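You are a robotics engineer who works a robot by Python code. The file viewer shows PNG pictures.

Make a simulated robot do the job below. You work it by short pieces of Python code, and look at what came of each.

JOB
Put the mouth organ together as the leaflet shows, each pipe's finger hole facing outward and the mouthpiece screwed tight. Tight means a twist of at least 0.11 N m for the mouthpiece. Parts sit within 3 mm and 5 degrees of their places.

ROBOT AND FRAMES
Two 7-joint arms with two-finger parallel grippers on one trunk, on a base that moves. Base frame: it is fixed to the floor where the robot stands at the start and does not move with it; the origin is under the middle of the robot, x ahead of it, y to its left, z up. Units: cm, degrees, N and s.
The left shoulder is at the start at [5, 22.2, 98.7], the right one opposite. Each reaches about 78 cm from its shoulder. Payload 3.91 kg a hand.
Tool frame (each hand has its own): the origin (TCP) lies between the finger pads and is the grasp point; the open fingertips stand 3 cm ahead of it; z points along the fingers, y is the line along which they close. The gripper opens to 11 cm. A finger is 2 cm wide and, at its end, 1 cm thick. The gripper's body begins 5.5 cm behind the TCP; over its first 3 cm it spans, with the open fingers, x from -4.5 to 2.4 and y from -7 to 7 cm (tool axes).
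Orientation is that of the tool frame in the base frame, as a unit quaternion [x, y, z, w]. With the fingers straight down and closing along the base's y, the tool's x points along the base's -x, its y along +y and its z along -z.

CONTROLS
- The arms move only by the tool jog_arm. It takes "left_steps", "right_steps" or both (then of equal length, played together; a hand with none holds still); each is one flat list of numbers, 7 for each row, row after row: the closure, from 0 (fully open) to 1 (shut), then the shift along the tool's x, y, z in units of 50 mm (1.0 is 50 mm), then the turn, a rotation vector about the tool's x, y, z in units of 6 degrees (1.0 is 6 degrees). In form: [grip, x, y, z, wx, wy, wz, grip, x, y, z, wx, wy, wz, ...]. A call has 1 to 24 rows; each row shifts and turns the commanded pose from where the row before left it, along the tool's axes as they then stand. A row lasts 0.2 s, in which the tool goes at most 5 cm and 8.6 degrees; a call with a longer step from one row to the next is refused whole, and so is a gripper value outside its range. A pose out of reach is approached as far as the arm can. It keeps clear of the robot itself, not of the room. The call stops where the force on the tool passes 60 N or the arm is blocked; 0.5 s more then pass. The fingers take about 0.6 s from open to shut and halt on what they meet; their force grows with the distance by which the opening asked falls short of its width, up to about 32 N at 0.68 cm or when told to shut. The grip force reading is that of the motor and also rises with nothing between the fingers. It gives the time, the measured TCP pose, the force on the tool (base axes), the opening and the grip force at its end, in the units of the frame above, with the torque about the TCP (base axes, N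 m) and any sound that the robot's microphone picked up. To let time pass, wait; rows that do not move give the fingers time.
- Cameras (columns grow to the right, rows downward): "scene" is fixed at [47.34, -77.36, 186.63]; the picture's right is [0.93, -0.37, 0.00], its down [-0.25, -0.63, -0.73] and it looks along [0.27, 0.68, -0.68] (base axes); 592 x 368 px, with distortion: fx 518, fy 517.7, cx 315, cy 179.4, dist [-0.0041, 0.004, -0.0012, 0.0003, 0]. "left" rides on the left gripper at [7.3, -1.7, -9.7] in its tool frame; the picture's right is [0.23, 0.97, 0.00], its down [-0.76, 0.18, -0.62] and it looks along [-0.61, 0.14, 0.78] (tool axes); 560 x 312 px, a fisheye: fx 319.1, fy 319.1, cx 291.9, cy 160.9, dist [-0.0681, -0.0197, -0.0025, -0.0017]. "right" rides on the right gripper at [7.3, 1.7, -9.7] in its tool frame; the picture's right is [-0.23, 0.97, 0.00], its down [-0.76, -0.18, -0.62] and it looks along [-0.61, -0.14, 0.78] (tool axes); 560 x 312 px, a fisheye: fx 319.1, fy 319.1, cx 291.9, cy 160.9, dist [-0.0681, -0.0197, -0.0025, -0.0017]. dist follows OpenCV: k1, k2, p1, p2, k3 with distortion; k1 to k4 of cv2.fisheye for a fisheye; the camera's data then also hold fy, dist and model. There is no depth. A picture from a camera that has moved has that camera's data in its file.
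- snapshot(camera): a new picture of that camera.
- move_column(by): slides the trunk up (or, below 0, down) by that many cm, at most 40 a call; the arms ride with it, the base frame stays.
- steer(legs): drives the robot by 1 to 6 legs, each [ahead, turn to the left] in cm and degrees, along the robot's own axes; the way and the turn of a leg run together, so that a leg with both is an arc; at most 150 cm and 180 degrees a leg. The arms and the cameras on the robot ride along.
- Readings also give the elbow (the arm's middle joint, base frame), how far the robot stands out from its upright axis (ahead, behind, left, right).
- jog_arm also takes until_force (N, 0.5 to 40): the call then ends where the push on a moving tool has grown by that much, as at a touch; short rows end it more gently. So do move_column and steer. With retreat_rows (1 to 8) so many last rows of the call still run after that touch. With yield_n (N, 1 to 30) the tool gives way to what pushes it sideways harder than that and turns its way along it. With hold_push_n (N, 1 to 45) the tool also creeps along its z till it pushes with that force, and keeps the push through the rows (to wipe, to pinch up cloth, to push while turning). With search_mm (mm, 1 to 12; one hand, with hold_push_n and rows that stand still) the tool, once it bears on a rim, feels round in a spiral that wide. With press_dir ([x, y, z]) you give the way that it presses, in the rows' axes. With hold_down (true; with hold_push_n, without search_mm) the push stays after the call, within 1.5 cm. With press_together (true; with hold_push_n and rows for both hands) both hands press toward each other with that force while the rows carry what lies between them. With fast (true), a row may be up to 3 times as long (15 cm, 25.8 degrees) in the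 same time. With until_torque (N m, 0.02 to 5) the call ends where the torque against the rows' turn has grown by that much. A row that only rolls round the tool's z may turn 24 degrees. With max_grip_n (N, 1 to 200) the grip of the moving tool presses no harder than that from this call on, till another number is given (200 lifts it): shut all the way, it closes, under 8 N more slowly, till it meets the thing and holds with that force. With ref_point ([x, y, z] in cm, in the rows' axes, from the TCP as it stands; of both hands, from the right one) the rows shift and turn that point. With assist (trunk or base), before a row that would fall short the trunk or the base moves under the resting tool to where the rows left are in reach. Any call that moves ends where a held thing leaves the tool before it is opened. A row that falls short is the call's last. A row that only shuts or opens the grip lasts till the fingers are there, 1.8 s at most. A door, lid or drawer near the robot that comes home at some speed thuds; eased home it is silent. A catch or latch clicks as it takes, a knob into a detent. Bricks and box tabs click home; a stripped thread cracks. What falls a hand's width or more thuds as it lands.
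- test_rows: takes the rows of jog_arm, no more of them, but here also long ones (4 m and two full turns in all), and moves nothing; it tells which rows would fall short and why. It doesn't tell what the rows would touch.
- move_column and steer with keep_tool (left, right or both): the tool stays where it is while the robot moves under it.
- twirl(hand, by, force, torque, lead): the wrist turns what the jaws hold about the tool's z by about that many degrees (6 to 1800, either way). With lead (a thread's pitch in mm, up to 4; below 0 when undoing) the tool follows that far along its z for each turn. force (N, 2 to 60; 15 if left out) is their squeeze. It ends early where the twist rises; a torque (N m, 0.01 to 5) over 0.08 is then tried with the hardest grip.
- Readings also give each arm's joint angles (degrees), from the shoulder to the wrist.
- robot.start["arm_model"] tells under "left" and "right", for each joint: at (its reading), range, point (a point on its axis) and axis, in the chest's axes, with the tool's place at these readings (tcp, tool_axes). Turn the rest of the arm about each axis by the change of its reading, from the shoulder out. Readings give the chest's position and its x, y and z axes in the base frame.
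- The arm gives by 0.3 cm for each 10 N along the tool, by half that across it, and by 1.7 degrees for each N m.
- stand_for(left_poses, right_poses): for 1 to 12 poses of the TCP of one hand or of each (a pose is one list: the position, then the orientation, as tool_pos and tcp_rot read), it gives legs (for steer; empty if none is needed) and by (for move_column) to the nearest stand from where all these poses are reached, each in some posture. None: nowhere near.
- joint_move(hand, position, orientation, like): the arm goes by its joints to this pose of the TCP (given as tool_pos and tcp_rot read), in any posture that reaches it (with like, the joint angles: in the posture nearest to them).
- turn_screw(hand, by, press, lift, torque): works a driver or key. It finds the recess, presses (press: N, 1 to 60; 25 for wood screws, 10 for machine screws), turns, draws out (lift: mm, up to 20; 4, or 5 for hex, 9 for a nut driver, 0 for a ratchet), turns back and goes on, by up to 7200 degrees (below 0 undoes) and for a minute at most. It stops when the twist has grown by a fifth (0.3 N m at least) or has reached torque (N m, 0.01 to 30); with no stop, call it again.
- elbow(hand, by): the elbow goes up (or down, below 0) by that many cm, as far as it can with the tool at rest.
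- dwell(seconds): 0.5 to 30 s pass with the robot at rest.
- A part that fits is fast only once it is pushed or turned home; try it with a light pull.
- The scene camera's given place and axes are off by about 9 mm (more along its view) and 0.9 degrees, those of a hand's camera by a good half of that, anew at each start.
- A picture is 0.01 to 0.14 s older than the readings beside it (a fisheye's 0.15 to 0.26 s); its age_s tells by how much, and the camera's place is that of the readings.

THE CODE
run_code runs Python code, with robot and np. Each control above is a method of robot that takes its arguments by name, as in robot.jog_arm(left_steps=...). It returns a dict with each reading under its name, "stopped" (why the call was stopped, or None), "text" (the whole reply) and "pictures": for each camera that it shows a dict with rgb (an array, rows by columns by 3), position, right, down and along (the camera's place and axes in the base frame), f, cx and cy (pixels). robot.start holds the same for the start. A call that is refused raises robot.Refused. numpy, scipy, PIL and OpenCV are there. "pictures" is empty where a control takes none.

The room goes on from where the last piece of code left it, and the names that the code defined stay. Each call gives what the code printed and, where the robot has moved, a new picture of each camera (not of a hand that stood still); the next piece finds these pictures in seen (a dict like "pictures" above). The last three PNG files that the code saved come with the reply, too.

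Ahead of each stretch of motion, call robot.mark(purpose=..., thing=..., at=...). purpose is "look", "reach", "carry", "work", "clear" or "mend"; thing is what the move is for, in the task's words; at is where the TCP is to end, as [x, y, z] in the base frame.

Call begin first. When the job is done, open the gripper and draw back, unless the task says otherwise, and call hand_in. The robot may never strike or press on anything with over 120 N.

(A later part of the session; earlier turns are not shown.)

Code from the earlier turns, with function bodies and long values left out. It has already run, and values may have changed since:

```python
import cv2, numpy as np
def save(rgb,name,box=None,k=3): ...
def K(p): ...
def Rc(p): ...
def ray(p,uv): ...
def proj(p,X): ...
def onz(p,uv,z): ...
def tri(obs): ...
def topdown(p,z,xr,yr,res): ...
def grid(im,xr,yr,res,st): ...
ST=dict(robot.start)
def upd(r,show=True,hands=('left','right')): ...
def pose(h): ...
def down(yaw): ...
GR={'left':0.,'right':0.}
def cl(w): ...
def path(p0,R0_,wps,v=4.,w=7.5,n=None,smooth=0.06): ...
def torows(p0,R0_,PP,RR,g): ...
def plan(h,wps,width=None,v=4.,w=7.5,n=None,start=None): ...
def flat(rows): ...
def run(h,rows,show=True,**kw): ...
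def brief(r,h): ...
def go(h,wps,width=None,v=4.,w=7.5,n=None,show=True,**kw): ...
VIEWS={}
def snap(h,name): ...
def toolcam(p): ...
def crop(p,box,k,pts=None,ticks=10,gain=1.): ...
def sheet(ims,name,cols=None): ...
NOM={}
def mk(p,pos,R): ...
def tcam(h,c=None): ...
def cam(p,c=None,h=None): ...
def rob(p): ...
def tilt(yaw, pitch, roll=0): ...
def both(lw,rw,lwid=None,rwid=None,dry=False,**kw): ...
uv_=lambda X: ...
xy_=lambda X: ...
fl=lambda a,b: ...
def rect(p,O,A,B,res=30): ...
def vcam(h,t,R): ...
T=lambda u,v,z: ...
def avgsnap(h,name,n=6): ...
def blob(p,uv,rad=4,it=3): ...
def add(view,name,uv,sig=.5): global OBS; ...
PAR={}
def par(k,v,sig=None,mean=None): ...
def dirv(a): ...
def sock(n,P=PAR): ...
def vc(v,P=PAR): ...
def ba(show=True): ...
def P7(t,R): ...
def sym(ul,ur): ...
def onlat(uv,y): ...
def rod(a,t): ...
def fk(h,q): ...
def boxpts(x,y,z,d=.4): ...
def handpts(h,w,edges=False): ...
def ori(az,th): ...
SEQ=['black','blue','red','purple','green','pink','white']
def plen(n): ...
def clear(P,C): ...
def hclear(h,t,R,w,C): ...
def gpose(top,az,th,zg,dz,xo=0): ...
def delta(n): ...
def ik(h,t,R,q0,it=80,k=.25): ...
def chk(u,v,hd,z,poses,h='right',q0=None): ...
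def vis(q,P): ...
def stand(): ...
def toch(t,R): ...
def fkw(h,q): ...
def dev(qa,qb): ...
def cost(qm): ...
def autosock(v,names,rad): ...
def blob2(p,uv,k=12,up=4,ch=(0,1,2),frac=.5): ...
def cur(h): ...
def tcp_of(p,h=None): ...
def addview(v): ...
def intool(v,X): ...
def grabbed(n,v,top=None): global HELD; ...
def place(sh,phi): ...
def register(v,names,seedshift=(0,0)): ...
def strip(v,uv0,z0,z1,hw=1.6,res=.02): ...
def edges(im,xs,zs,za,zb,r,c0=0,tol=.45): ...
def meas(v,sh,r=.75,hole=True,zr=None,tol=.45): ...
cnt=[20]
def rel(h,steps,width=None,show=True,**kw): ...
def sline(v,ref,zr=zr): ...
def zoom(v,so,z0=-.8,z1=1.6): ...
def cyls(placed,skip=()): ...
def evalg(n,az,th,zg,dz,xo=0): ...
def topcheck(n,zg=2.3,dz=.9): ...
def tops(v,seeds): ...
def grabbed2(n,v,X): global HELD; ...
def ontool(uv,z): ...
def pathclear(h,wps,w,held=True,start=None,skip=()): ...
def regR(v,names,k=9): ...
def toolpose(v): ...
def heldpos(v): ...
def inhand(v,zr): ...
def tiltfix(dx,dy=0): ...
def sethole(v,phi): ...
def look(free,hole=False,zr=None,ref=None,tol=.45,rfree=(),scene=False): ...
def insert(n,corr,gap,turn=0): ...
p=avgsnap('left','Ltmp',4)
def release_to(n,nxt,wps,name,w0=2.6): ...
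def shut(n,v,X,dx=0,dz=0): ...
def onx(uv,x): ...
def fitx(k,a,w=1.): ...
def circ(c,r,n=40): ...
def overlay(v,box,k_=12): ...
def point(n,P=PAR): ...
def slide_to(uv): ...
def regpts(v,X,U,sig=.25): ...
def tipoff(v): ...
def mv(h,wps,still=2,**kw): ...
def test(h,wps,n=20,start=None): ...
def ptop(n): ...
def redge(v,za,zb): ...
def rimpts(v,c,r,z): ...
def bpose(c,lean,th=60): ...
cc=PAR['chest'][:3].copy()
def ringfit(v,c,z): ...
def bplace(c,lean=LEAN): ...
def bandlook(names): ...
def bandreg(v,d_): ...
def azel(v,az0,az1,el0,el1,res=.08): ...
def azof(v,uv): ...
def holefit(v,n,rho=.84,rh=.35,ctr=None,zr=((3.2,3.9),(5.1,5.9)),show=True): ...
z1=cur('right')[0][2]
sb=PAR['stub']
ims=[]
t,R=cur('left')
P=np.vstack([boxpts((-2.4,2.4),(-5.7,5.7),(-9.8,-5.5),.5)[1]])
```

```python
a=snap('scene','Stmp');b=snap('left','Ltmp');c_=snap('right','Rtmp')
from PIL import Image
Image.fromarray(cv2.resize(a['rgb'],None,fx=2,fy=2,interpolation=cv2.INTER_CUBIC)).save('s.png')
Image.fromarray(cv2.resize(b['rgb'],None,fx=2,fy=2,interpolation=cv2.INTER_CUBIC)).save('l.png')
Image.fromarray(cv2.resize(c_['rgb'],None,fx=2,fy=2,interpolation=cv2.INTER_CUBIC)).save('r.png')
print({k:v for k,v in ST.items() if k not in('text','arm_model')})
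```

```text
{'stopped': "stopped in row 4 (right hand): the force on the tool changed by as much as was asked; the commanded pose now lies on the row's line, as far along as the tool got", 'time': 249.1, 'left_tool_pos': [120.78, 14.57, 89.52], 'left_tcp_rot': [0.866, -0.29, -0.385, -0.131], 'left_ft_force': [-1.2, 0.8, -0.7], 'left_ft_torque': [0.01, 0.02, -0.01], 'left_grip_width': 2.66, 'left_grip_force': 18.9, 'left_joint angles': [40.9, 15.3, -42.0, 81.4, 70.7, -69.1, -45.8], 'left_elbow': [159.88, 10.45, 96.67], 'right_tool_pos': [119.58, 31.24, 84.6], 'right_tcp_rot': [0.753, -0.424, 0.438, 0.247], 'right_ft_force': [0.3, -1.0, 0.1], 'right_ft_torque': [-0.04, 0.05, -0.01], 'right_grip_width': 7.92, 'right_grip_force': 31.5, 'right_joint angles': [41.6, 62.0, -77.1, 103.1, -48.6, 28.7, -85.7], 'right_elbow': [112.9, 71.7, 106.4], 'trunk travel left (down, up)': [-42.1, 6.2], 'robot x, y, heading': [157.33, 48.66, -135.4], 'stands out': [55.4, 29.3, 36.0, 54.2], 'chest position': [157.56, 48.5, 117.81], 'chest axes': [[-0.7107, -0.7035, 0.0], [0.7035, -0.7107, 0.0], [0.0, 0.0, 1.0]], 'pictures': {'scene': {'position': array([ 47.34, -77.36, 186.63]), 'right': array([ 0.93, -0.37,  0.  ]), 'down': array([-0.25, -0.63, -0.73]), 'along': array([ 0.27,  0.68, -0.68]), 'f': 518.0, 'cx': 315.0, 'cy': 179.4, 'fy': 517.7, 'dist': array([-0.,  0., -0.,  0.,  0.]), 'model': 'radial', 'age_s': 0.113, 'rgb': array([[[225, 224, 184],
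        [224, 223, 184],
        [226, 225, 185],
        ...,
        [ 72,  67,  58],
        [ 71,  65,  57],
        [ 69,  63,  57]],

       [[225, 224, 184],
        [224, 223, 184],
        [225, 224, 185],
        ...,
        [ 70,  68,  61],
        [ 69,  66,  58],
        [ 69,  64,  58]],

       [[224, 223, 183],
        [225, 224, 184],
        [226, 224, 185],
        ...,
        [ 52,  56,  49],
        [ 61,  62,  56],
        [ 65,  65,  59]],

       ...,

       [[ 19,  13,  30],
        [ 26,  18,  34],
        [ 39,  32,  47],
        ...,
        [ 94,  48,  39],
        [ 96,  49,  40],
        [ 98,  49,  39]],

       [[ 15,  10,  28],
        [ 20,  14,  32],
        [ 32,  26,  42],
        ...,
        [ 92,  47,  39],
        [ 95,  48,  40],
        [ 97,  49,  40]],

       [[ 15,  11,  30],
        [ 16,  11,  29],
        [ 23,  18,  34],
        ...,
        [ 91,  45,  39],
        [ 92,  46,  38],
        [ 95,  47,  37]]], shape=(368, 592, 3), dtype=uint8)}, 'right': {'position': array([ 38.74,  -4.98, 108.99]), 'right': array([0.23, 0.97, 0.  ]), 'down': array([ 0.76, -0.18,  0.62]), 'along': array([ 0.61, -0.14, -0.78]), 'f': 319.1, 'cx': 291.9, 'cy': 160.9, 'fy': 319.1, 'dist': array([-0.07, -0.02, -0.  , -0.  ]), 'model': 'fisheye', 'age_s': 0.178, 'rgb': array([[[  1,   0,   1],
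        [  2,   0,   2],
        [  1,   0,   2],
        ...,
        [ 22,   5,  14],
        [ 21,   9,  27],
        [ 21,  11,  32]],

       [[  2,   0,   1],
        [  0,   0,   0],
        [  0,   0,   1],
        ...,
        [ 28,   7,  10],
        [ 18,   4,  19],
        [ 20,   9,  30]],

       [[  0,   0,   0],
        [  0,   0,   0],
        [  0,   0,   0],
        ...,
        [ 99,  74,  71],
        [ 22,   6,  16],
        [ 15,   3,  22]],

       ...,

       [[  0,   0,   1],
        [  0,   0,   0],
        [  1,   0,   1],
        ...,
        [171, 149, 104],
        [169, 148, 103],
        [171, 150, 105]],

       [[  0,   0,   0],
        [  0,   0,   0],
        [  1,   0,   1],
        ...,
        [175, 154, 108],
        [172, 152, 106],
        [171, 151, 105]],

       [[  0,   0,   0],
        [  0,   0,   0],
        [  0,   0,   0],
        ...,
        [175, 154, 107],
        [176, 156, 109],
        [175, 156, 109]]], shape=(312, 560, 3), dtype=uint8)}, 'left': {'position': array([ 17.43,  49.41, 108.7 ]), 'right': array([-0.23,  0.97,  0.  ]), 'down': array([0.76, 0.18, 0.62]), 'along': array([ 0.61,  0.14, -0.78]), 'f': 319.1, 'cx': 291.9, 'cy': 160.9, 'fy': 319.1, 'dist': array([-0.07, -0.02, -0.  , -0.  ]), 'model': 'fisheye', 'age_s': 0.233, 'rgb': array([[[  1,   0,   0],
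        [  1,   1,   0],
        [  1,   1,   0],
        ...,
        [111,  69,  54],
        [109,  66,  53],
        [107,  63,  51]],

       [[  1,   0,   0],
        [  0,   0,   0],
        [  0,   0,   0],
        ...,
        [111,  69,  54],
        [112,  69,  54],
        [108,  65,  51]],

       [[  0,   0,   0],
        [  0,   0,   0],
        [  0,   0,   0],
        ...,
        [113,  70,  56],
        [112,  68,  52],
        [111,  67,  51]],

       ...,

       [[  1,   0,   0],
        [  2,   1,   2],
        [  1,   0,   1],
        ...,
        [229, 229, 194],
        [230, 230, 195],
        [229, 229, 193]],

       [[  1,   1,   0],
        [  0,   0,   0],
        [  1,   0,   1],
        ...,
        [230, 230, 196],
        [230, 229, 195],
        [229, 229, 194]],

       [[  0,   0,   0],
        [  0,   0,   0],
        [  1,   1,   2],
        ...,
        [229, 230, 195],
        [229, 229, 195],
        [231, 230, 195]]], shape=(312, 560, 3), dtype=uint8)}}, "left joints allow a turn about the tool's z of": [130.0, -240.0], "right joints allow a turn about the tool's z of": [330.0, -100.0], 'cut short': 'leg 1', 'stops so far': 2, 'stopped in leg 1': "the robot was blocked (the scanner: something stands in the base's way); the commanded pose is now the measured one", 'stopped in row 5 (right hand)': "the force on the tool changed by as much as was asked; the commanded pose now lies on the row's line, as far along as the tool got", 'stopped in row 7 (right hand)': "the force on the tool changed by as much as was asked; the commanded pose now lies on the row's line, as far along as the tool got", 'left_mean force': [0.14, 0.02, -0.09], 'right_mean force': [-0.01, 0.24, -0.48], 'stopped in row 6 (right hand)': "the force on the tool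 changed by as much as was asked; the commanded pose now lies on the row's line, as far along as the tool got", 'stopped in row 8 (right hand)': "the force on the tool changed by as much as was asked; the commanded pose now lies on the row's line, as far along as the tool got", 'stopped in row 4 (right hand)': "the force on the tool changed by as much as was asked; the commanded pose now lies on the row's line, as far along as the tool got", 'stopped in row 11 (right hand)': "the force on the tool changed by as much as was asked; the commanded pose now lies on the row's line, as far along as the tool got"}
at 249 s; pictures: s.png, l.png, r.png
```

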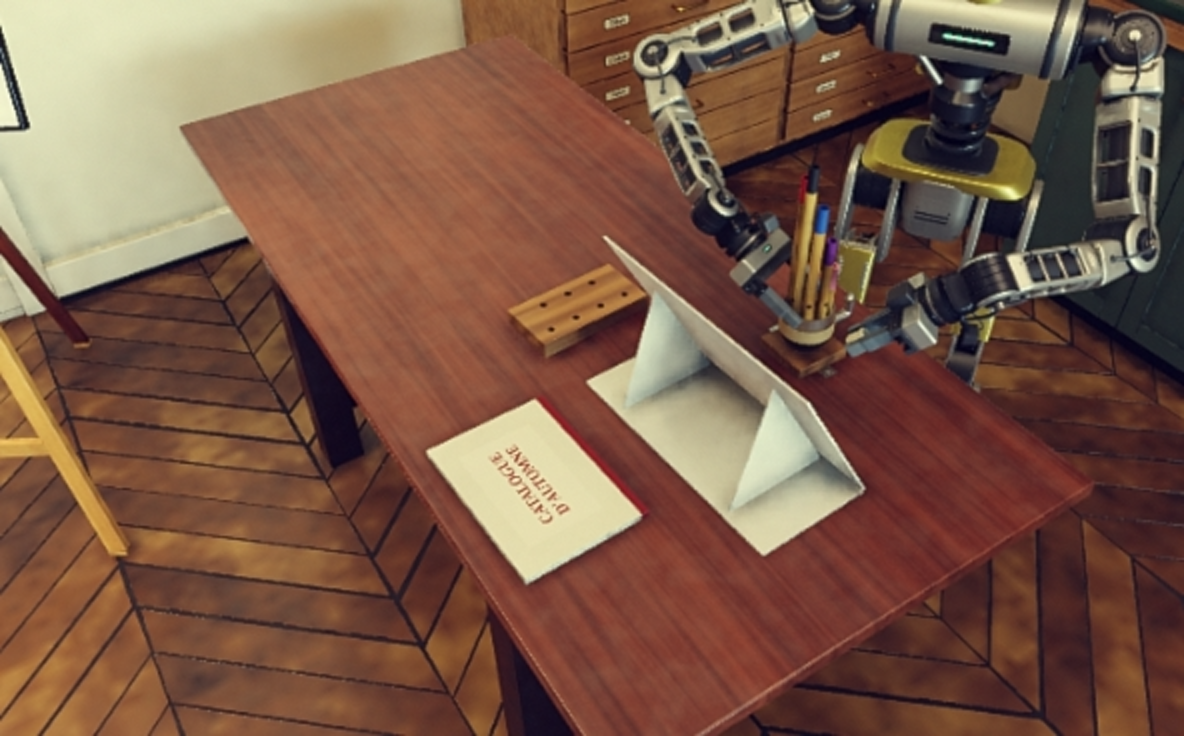

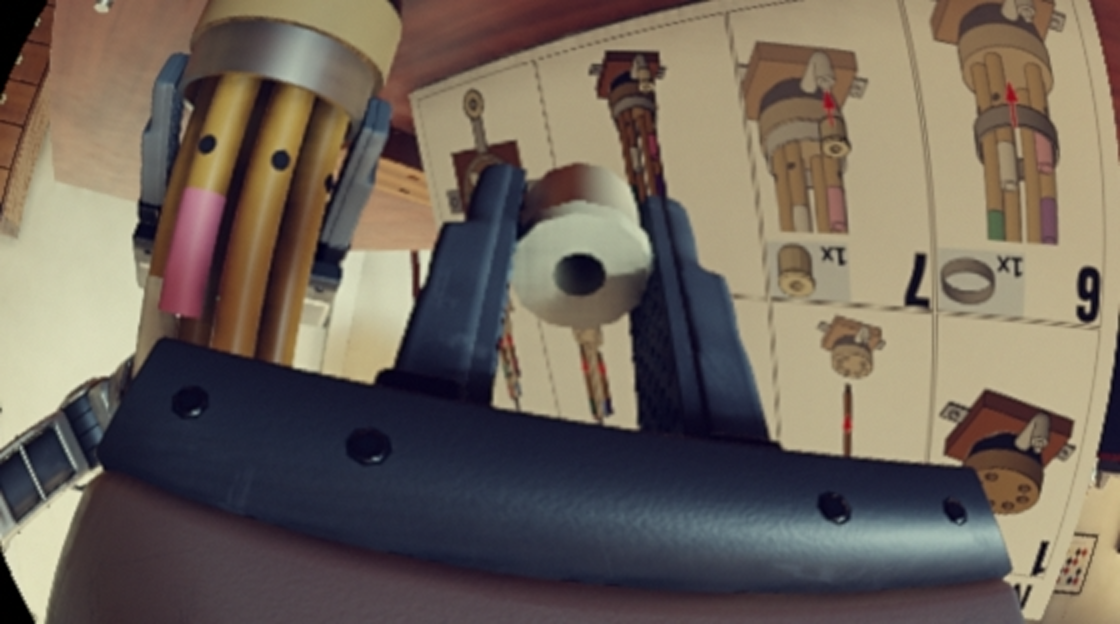

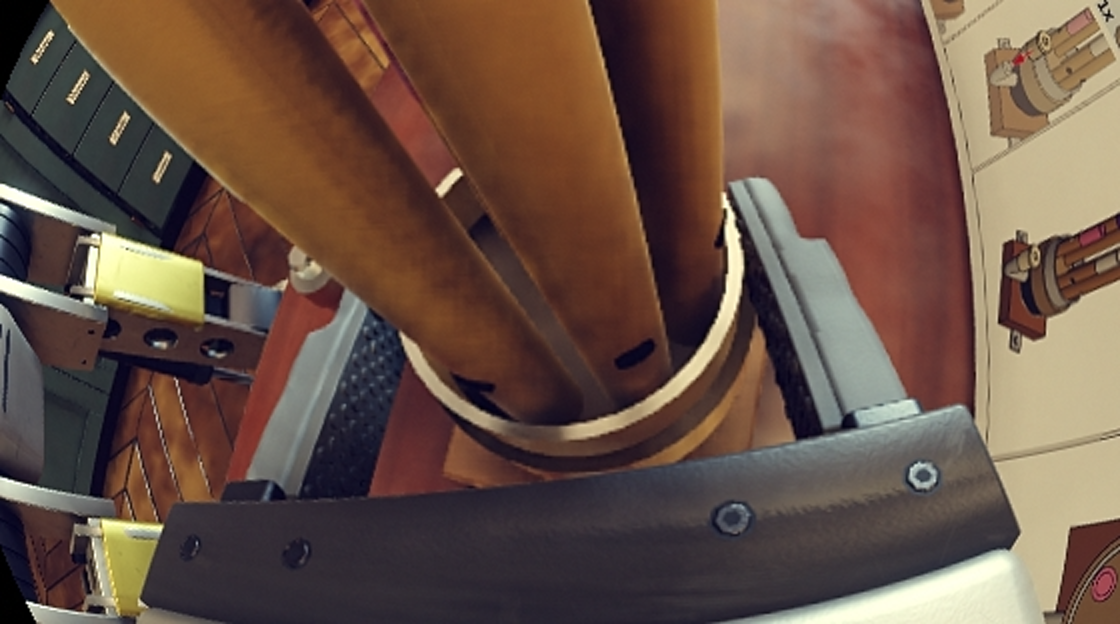

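```python
print([(n,round(sock(n)[1]%360,1)) for n in SEQ]);print(PAR['stub'],stand())
tR,RR_=cur('right');uR=uv_(tR);print(uR)
SB=np.array(PAR['stub'][:3])
def fakeview(h,t,R):
    c=dict(tcam(h));c['position']=t+R.apply(c['position'])
    for k in('right','down','along'): c[k]=R.apply(c[k])
    return c
for (u,v,z,az,th) in [(131,20,85,285,-85),(133,19,84,285,-85),(133,19,84,275,-85),(133,20,83,280,-80),(130,19,84,290,-85)]:
    t=T(u,v,z);R=ori(az,th);q=fakeview('right',t,R);cp=uv_(q['position'])
    print((u,v,z,az,th),'cam',cp.round(1),'stub',proj(q,xy_(SB)).round(),'above',proj(q,xy_(SB+[0,0,5])).round(),'hole',proj(q,xy_(sock('green')[0]+[0,0,4.5])).round())
    print('   ',chk(*stand(),[(t,R)],'right'))
for z in(87.5,84.2):
    for az in(120,90,45,0,-45,-90,-120):
        r=chk(*stand(),[(T(SB[0],SB[1],z),ori(az,0))],'left')[0];print(z,az,None if r is None else np.round(r[0]))
print([j['range'] for j in robot.start['arm_model']['left']['joints']] if 'joints' in robot.start['arm_model']['left'] else robot.start['arm_model']['left'])
```

```text
[('black', np.float64(179.5)), ('blue', np.float64(224.5)), ('red', np.float64(134.5)), ('purple', np.float64(269.5)), ('green', np.float64(89.5)), ('pink', np.float64(314.6)), ('white', np.float64(44.5))]
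[133.09   4.71  80.91] (np.float64(164.09415550245197), np.float64(15.82756234981), np.float64(213.10829723644082), np.float64(117.81))
[123.43   6.49  84.62]
(131, 20, 85, 285, -85) cam [126.5  28.2  93.6] stub [315.  69.] above [303.  16.] hole [424.  18.]
    [(array([ -32.71,   62.68,  -16.  ,  105.84,  -18.77,   51.76, -133.51]), np.float64(1.5404129840346064e-15), np.float64(33.28722656978166))]
(133, 19, 84, 285, -85) cam [128.5  27.2  92.6] stub [335.  63.] above [324.   6.] hole [454.  11.]
    [(array([ -34.11,   57.13,  -14.75,  106.9 ,  -25.82,   50.65, -130.71]), np.float64(1.6653020201660074e-15), np.float64(31.89000770710959))]
(133, 19, 84, 275, -85) cam [130.   27.9  92.6] stub [305.  66.] above [291.  10.] hole [420.   3.]
    [(array([ -43.35,   44.63,   -2.66,  110.65,  -35.21,   47.41, -125.16]), np.float64(1.1596908769771597e-15), np.float64(22.652768583995048))]
(133, 20, 83, 280, -80) cam [129.3  27.8  92.3] stub [315.  33.] above [303. -22.] hole [433. -22.]
    [(array([ -41.37,   55.89,   -9.  ,  109.92,  -28.72,   44.38, -129.46]), np.float64(2.2497098018312586e-15), np.float64(24.62576864070114))]
(130, 19, 84, 290, -85) cam [124.8  26.8  92.6] stub [314.  63.] above [302.   7.] hole [426.  11.]
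    [(array([ -21.3 ,   61.84,  -24.13,  100.36,  -22.49,   56.29, -129.67]), np.float64(1.5577533766691071e-15), np.float64(42.33055436654905))]
87.5 120 [  43.   -3.  -67.   97.   41. -113.  166.]
87.5 90 [ 61.   2. -84.  97.  62. -98. 149.]
87.5 45 [ 60.   2. -83.  97.  61. -98. 103.]
87.5 0 [ 71.   2. -94.  97.  71. -88.  63.]
87.5 -45 [ 74.   2. -97.  97.  73. -85.  19.]
87.5 -90 [ 75.   1. -98.  97.  75. -84. -26.]
87.5 -120 [ 76.   1. -98.  97.  75. -83. -56.]
84.2 120 [  33.   -6.  -61.   94.   28. -113.  157.]
84.2 90 [  51.    1.  -79.   94.   51. -100.  142.]
84.2 45 [  48.    0.  -76.   94.   48. -103.   96.]
84.2 0 [ 62.   2. -91.  94.  62. -91.  59.]
84.2 -45 [ 67.   2. -95.  94.  66. -86.  16.]
84.2 -90 [ 69.   2. -97.  94.  68. -85. -28.]
84.2 -120 [ 69.   1. -98.  94.  69. -84. -58.]
{'at': [34.07, 128.84, -27.78, 102.25, 123.41, -94.56, -6.91], 'range': [[-66.0, 170.0], [-23.0, 147.0], [-147.0, 147.0], [2.0, 144.0], [-164.0, 164.0], [-115.0, 115.0], [-172.0, 172.0]], 'point': [[5.0, 15.78, 0.0], [5.0, 22.22, 0.0], [1.86, 29.18, 4.64], [-3.58, 45.99, 15.85], [5.25, 48.74, 17.69], [24.63, 51.1, 19.26], [24.63, 51.1, 13.76]], 'axis': [[0.0, -1.0, 0.0], [0.8284, 0.0, 0.5602], [0.3513, -0.7789, -0.5195], [-0.0001, 0.5549, -0.8319], [-0.9895, -0.1204, -0.0802], [0.1208, -0.9927, -0.0003], [-0.0007, -0.0004, 1.0]], 'slides': [False, False, False, False, False, False, False], 'tcp': [24.64, 51.11, 0.26], 'tool_axes': [[-1.0, -0.0004, -0.0007], [-0.0004, 1.0, 0.0004], [0.0007, 0.0004, -1.0]]}
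at 249 s; pictures: none, as the robot has not moved
```

```python
RP=(T(129,19.5,87.5),ori(285,-98))
q=fakeview('right',*RP);print('cam',uv_(q['position']).round(1),'stub',proj(q,xy_(SB)).round(),'z91',proj(q,xy_([127,5,91])).round(),'hole',proj(q,xy_(sock('green')[0]+[0,0,4.5])).round())
rw=[(xy_(uR+8*dirv(110)+[0,0,.8]),RR_),RP]
pathclear('right',rw,10,held=False);test('right',rw)
print(chk(*stand(),[RP],'right'))
LA=(T(SB[0],SB[1],88.5),ori(30,0))
lw=[(T(131,-4,89.5),ori(-20,20)),LA]
pathclear('left',lw,2.66,held=False);test('left',lw)
print('rack',uv_(onz(vc('Stmp'),(322,148),77)),uv_(onz(vc('Stmp'),(304,132),77)))
```

```text
cam [124.   29.4  93.8] stub [306. 137.] z91 [354.  19.] hole [402.  83.]
clearance fingers/body/pipe [(0.57, 'chest'), (2.01, 'red'), (9, None)]
every row is in reach
[(array([ -27.89,   53.6 ,  -12.38,   99.26,  -18.72,   65.19, -129.81]), np.float64(5.563315741480553e-16), np.float64(38.1080868972641))]
clearance fingers/body/pipe [(3.01, 'stub'), (2.06, 'white'), (9, None)]
every row is in reach
rack [108.46  27.64  77.  ] [108.27  38.56  77.  ]
at 249 s; pictures: scene
```

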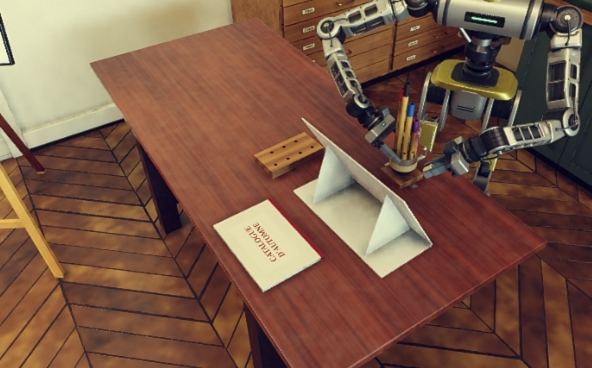

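```python
robot.mark(purpose='clear',thing='band',at=[float(x) for x in RP[0]])
rows=[[cl(10),0,0,0,0,0,0]]+plan('right',rw,10,v=3.,start=(tR,RR_))
rows+= [[cl(10),0,0,0,0,0,0]]*2
r=run('right',rows,until_force=None) if False else run('right',rows)
print(r['text'])
cnt+=1;v='R%d'%cnt;p=avgsnap('right',v);addview(v);print(v)
Image.fromarray(cv2.resize(p['rgb'],None,fx=2,fy=2,interpolation=cv2.INTER_CUBIC)).save('r.png')
```

```text
time: 252.0
right_tool_pos: [122.27, 45.05, 87.38]
right_tcp_rot: [0.559, -0.345, 0.642, 0.395]
right_ft_force: [0.5, 0.7, 0.6]
right_mean force: [0.18, 0.02, -0.13]
right_ft_torque: [0.01, -0.02, 0.01]
right_grip_width: 10.01
right_grip_force: 0.0
right_joint angles: [0.0, 71.9, -57.2, 98.9, 10.9, 63.7, -154.5]
right_elbow: [117.94, 79.78, 107.0]
right joints allow a turn about the tool's z of: [340.0, -20.0]
robot x, y, heading: [157.33, 48.67, -135.4]
chest position: [157.55, 48.5, 117.8]
stops so far: 2
time: 252.0
left_tool_pos: [120.78, 14.57, 89.52]
left_tcp_rot: [0.866, -0.29, -0.385, -0.131]
left_ft_force: [-0.2, 0.5, -0.9]
left_mean force: [-0.07, -0.1, 0.2]
left_ft_torque: [0.01, 0.0, 0.0]
left_grip_width: 2.66
left_grip_force: 18.4
left_joint angles: [41.0, 15.3, -42.0, 81.4, 70.7, -69.1, -45.8]
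left_elbow: [159.88, 10.45, 96.67]
right_tool_pos: [122.27, 45.05, 87.38]
right_tcp_rot: [0.559, -0.345, 0.642, 0.395]
right_ft_force: [0.5, 0.7, 0.6]
right_mean force: [0.18, 0.02, -0.13]
right_ft_torque: [0.01, -0.02, 0.01]
right_grip_width: 10.01
right_grip_force: 0.0
right_joint angles: [0.0, 71.9, -57.2, 98.9, 10.9, 63.7, -154.5]
right_elbow: [117.94, 79.78, 107.0]
right joints allow a turn about the tool's z of: [340.0, -20.0]
trunk travel left (down, up): [-42.1, 6.2]
robot x, y, heading: [157.33, 48.67, -135.4]
stands out: [55.4, 29.3, 36.0, 56.4]
chest position: [157.55, 48.5, 117.8]
chest axes: [[-0.7107, -0.7035, -0.0001], [0.7035, -0.7107, 0.0], [0.0, 0.0, 1.0]]
stops so far: 2
Traceback (most recent call last):
  File "code117", line 6, in <module>
    cnt+=1;v='R%d'%cnt;p=avgsnap('right',v);addview(v);print(v)
    ^^^^^^
TypeError: 'int' object is not iterable
at 252 s; pictures: scene, right
```

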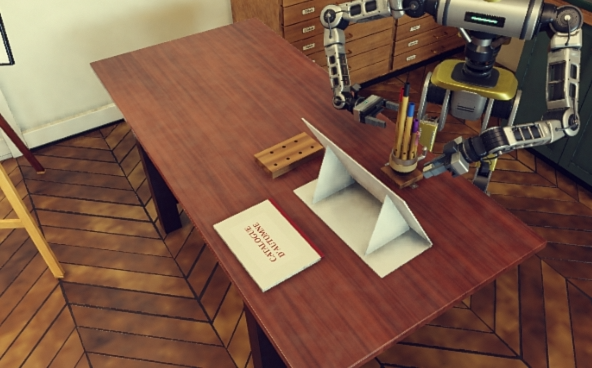

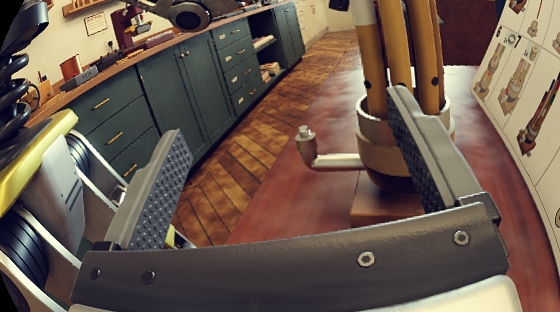

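```python
print(cnt)
v='R75';p=avgsnap('right',v,10);addview(v)
q=vc(v);print(uv_(q['position']))
a=np.radians(np.arange(0,360,15))
def ring(c,r): return np.array(c)+r*np.c_[np.cos(a),np.sin(a),0*a]
pts=proj(q,xy_(np.vstack([ring(SB,.95),ring(SB+[0,0,1.05],.4)])))
sheet([crop(p,(280,110,340,180),10),crop(p,(280,110,340,180),10,pts)],'a.png',2)
pts=proj(q,xy_(np.vstack([ring(cc,4.4)]+[sock(n)[0]+[0,0,4.5]+.8*dirv(sock(n)[1]) for n in('white','green','red')])))
sheet([crop(p,(340,50,470,200),5),crop(p,(340,50,470,200),5,pts)],'b.png',2)
for n in('white','red'): holefit(v,n)
```

```text
[74]
noise 4.349935667545424
[123.86  29.35  93.75]
R75 white off-axis -51 edges [[0.06, 0.816], [0.113, 0.892]] ra 0.800 | error -10.1 deg | shape only -5.8 (shift -0.032)
R75 red off-axis 49 edges [[0.041, 0.888], [0.002, 0.888]] ra 0.800 | error 1.7 deg | shape only -6.6 (shift 0.093)
at 252 s; pictures: a.png, b.png
```

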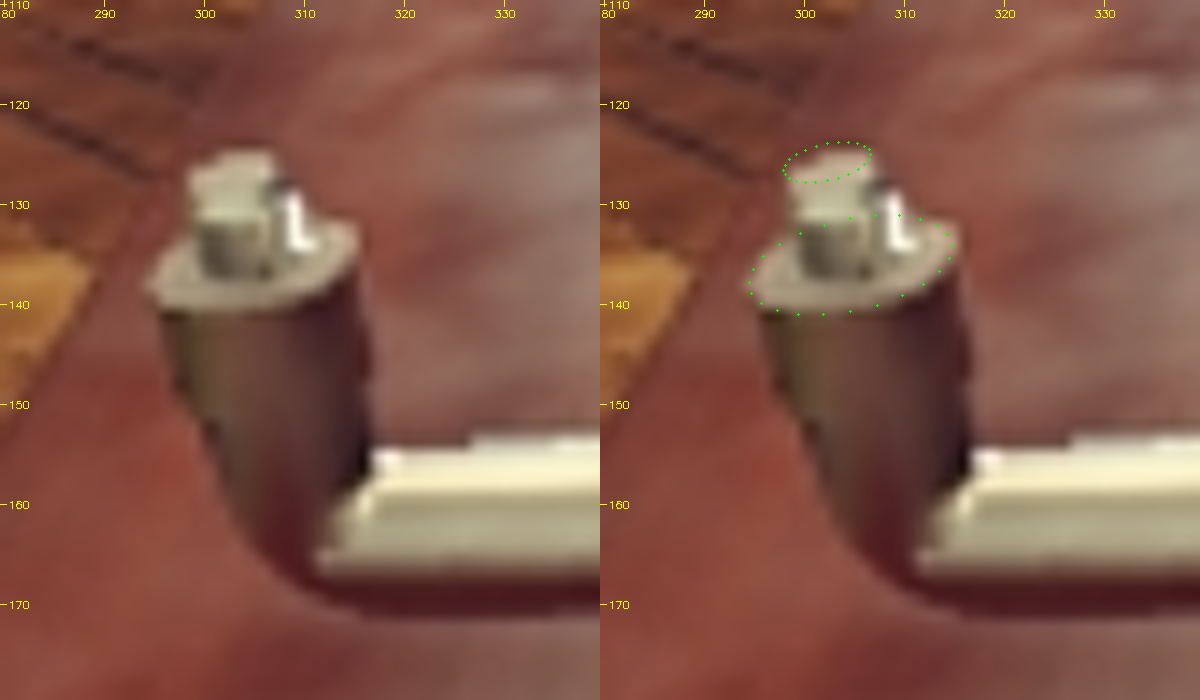

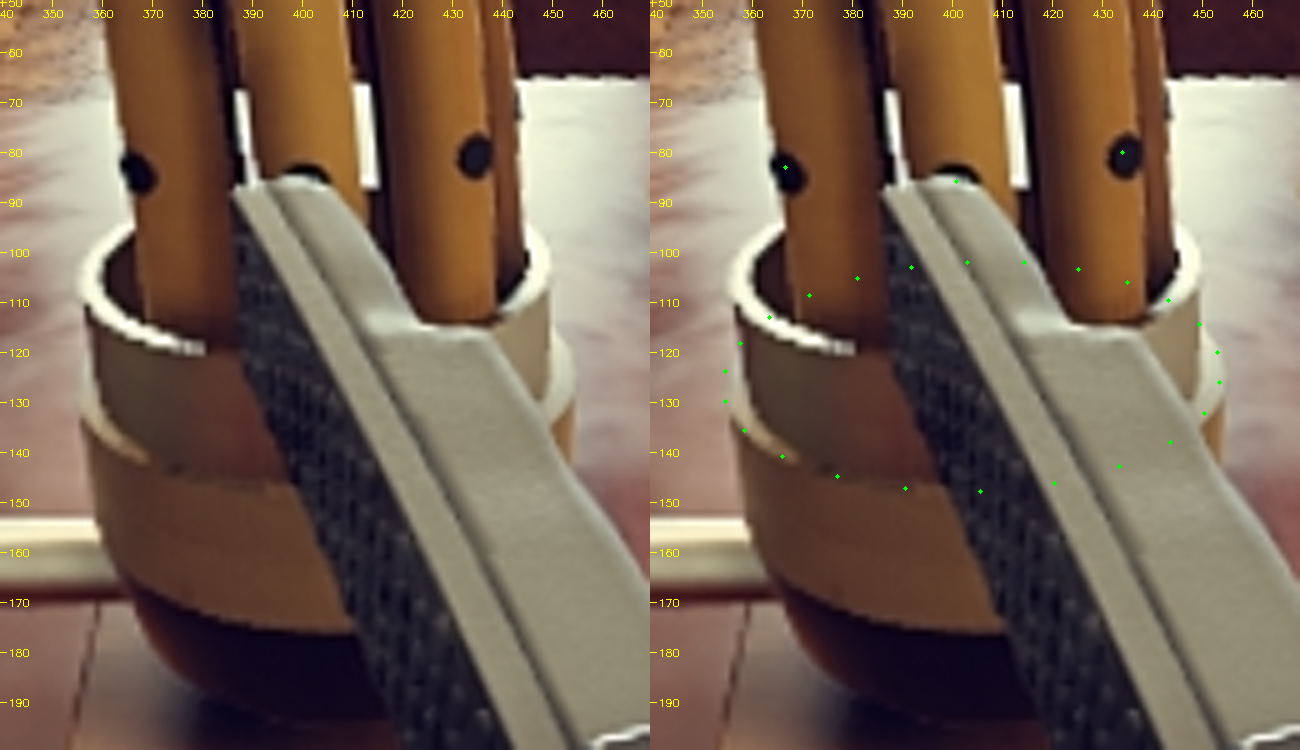

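```python
robot.mark(purpose='carry',thing='mouthpiece',at=[float(x) for x in T(SB[0],SB[1],85.0)])
LA=(T(SB[0],SB[1],88.0),ori(30,0))
lw=[(T(131,-4,89.5),ori(-20,20)),LA]
pathclear('left',lw,2.66,held=False)
r=mv('left',lw,still=3,start=cur('left'))
for h,v in(('left','L76'),('right','R76')):
    p=avgsnap(h,v,10);addview(v)
    Image.fromarray(cv2.resize(p['rgb'],None,fx=2,fy=2,interpolation=cv2.INTER_CUBIC)).save(h+'.png')
print(uv_(cur('left')[0]),cur('left')[1].apply([0,0,1]))
```

```text
clearance fingers/body/pipe [(2.51, 'stub'), (2.06, 'white'), (9, None)]
time: 255.5
left_tool_pos: [129.43, 31.37, 87.97]
left_tcp_rot: [0.935, 0.353, -0.001, 0.0]
left_ft_force: [0.0, 0.6, -0.2]
left_mean force: [0.06, 0.06, -0.5]
left_ft_torque: [0.03, -0.03, 0.0]
left_grip_width: 2.66
left_grip_force: 18.7
left_joint angles: [43.9, -3.0, -67.1, 97.2, 42.6, -113.2, 76.7]
left_elbow: [152.25, 16.9, 96.96]
left joints allow a turn about the tool's z of: [260.0, -90.0]
robot x, y, heading: [157.33, 48.66, -135.4]
chest position: [157.56, 48.51, 117.79]
stops so far: 2
noise 3.928478776148367
noise 4.187281531878078
[133.14   4.7   88.02] [-0. -0. -1.]
at 256 s; pictures: scene, left, left.png, right.png
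```

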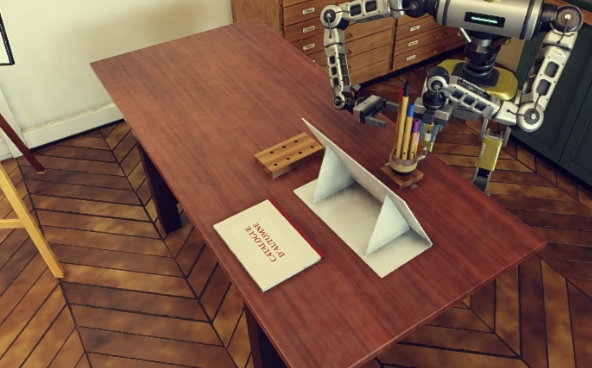

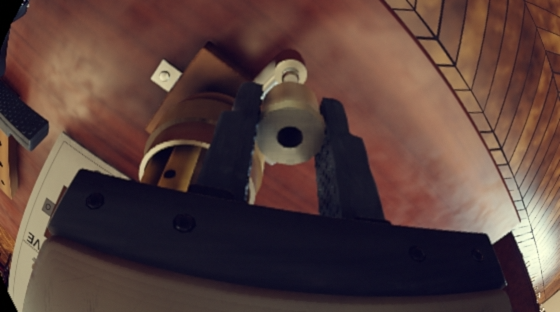

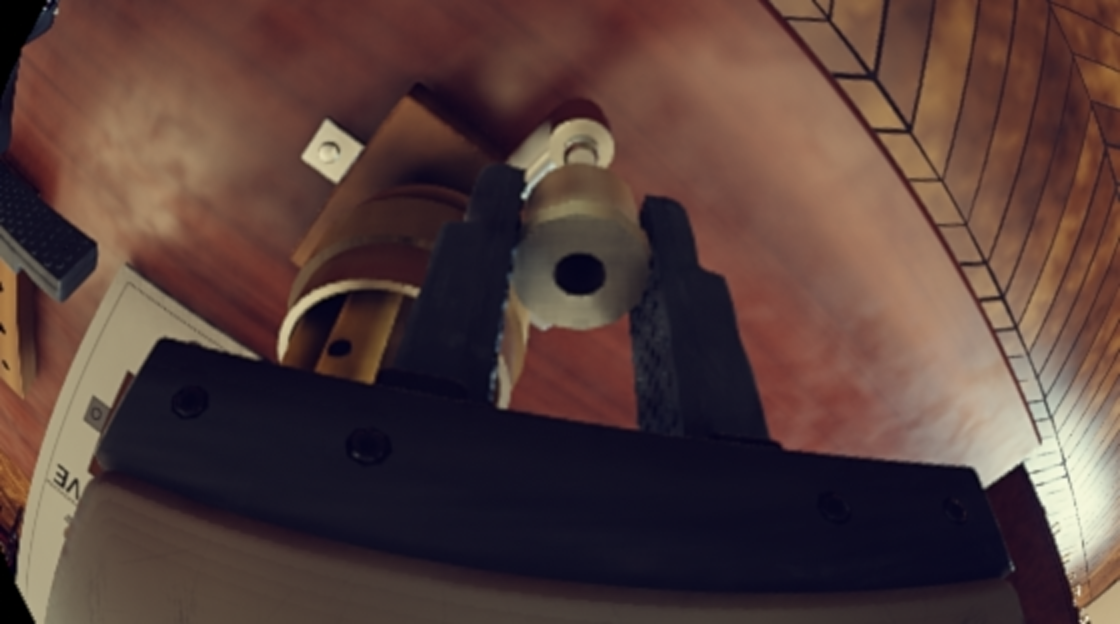

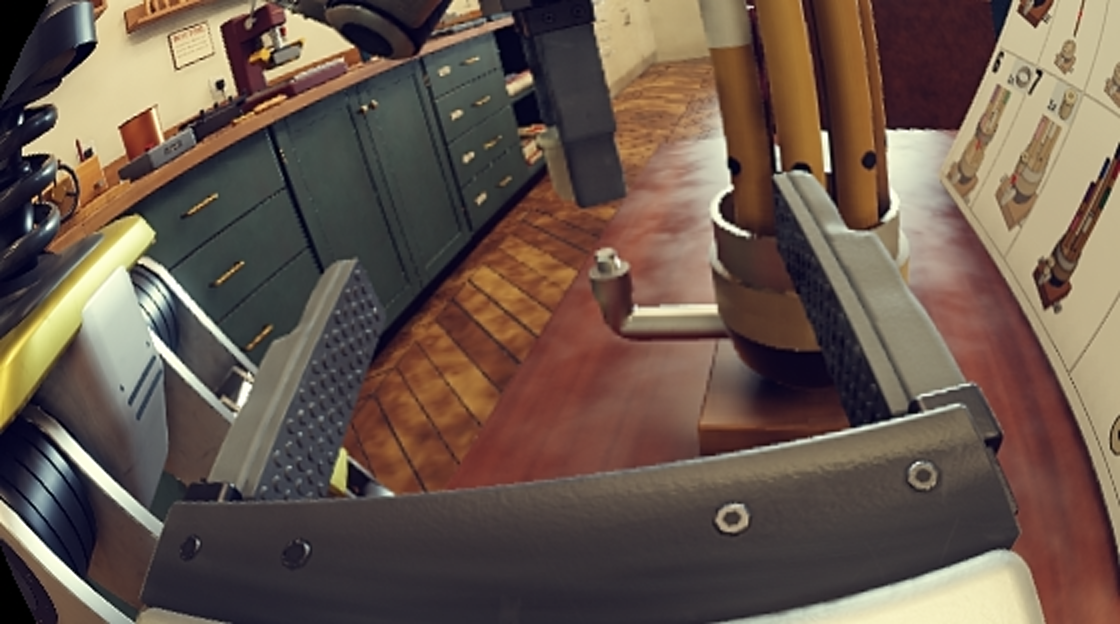

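```python
v='L76';p=VIEWS[v];q=vc(v);tc=tcam('left')
print(toolpose(v),intool(v,SB))
pts=np.vstack([proj(q,xy_(np.vstack([ring(SB,.95),ring(SB+[0,0,1.05],.4)]))),proj(tc,np.vstack([ring([0,0,.9],1.45),ring([0,0,.9],.5),ring([0,0,3.2],1.35)]))])
sheet([crop(p,(250,45,335,170),8,gain=1.5),crop(p,(250,45,335,170),8,pts,gain=1.5)],'a.png',2)
v='R76';p2=VIEWS[v];q2=vc(v);tL,RL=cur('left')
pts=proj(q2,tL+RL.apply(np.vstack([ring([0,0,.9],1.45),ring([0,0,3.2],1.35),[[1,-1.33,3],[-1,-1.33,3],[1,-2.33,3],[-1,-2.33,3]]])))
sheet([crop(p2,(255,40,330,150),8,gain=1.4),crop(p2,(255,40,330,150),8,pts,gain=1.4)],'b.png',2)
pts=proj(q,xy_(np.vstack([ring(sock('white')[0]+[0,0,3.5],.8),sock('white')[0]+[0,0,4.5]+.82*dirv(44.5)])))
sheet([crop(p,(130,125,220,205),7,gain=1.8),crop(p,(130,125,220,205),7,pts,gain=1.8)],'c.png',2)
holefit('L76','white',zr=((2.6,3.2),(3.2,3.9),(5.1,5.4)))
```

```text
(array([129.48,  31.38,  88.04]), Rotation.from_matrix(array([[ 0.75,  0.66, -0.  ],
                            [ 0.66, -0.75, -0.  ],
                            [-0.  ,  0.  , -1.  ]]))) [-0.04 -0.04  7.13]
L76 white off-axis 31 edges [[0.059, 0.828], [0.061, 0.836], [-0.301, 0.819]] ra 0.801 | error 7.7 deg | shape only 1.5 (shift 0.071)
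at 256 s; pictures: a.png, b.png, c.png
```

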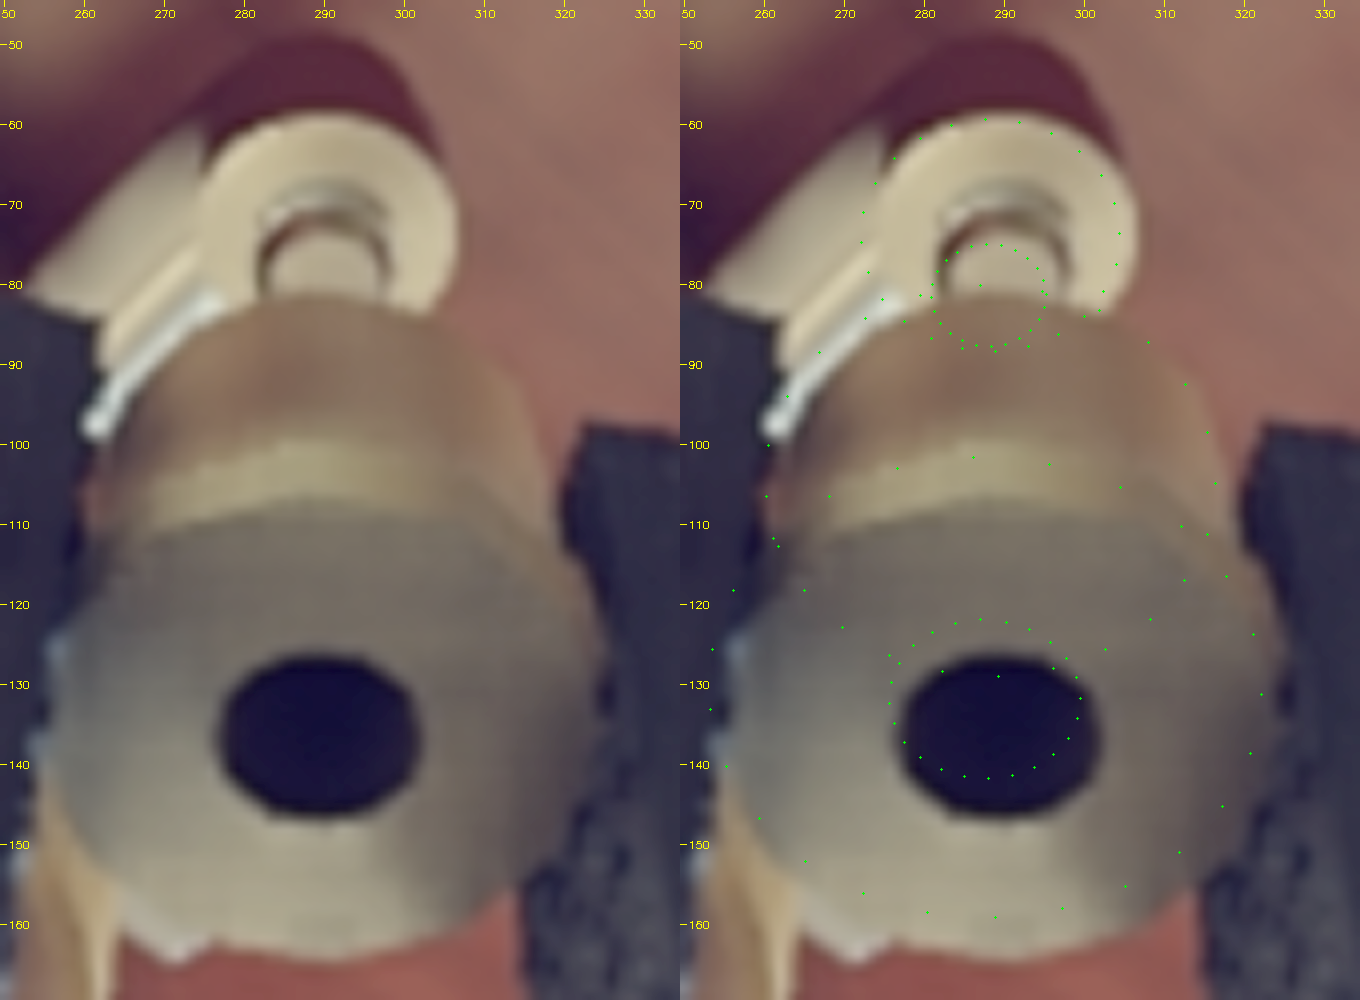

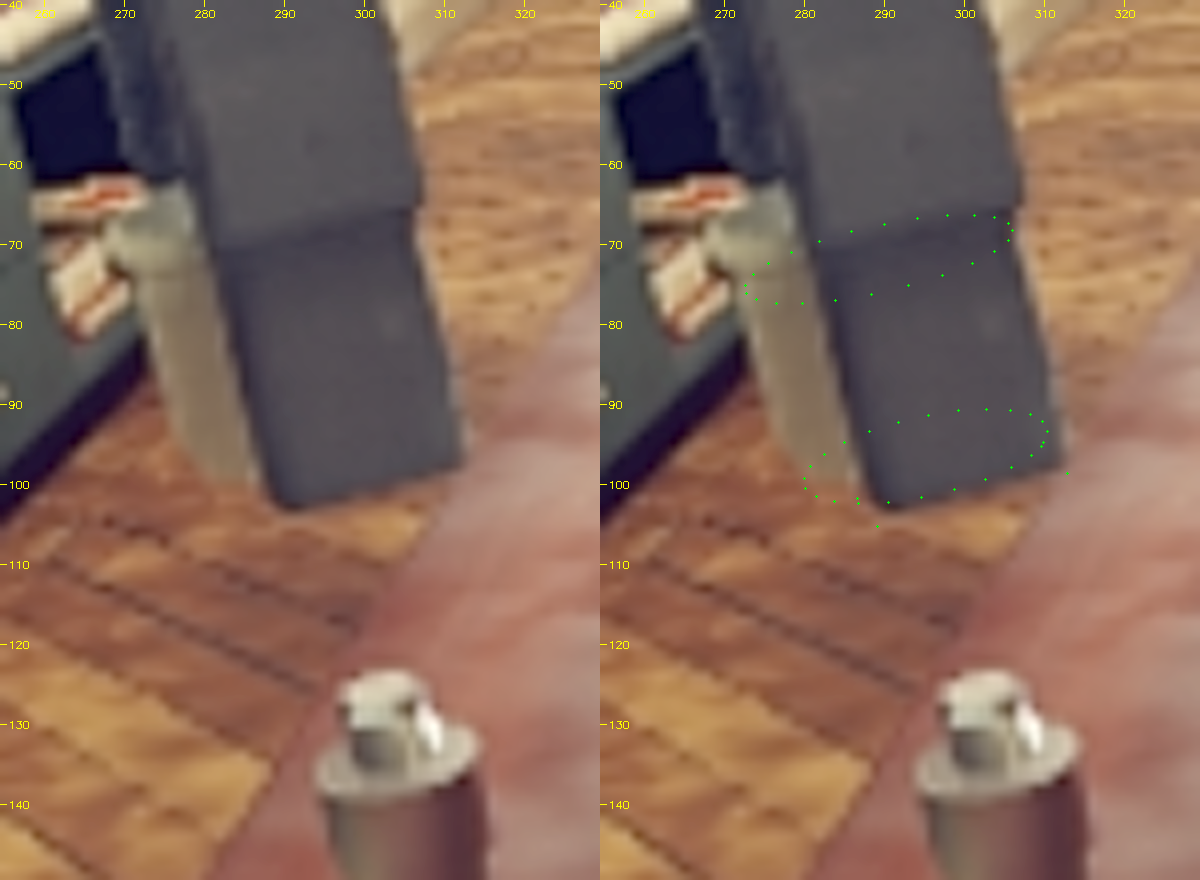

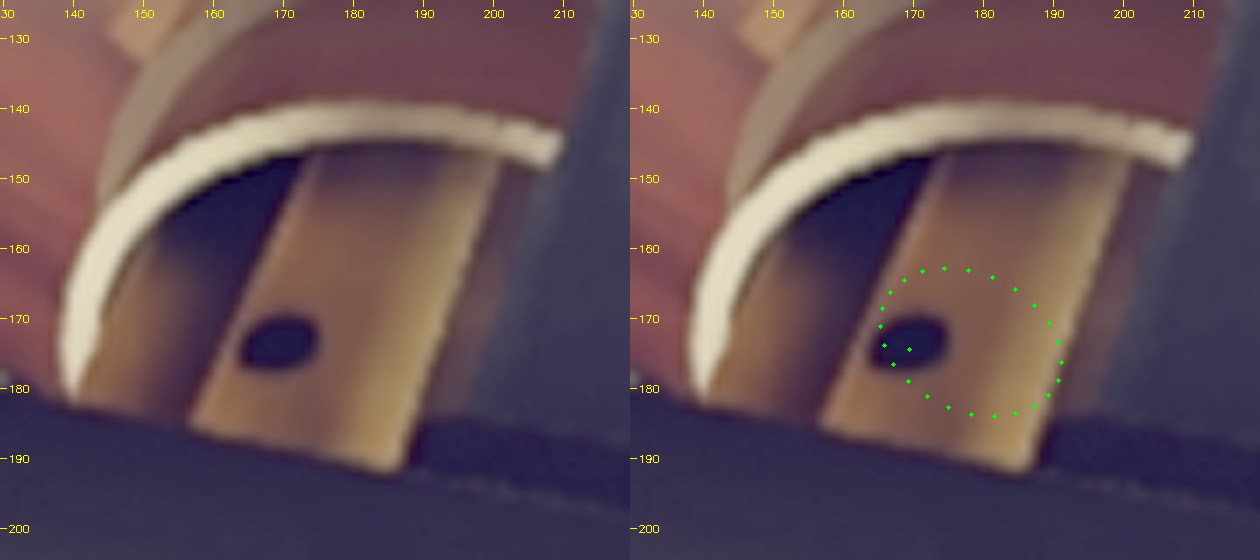

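```python
holefit('L76','white',zr=((2.6,3.2),(3.2,3.9)))
p2=avgsnap('right','R76',40);addview('R76');p=avgsnap('left','L76',40);addview('L76')
sheet([crop(p2,(260,55,320,110),16,gain=1.4,ticks=5)],'b.png',1)
sheet([crop(VIEWS['Ltmp'],(245,70,335,170),8,gain=1.3,ticks=5),crop(VIEWS['L4'],(245,70,335,170),8,gain=1.3,ticks=5)],'a.png',2)
print(tcam('left')['position'],NOM['left'][0]);print([k for k in PAR if not k.startswith('v')]);print({k:PAR[k] for k in PAR if 'mouth' in k or 'mp' in k})
```

```text
L76 white off-axis 31 edges [[0.059, 0.828], [0.061, 0.836]] ra 0.801 | error -3.2 deg | shape only 1.5 (shift -0.056)
noise 3.7810498674098056
noise 3.3698530877797617
[  7.27  -1.48 -10.22] [ 7.3  -1.7  -9.73]
['left', 'right', 'scene', 'chest', 'pipe', 'green', 'pink', 'white', 'purple', 'black', 'blue', 'red', 'fing', 'A', 'screw', 'stub', 'LT', 'B', 'A0', 'C', 'B0']
{'vLtmp': array([ 0.,  0., -0., -0., -0.,  0.])}
at 256 s; pictures: b.png, a.png
```

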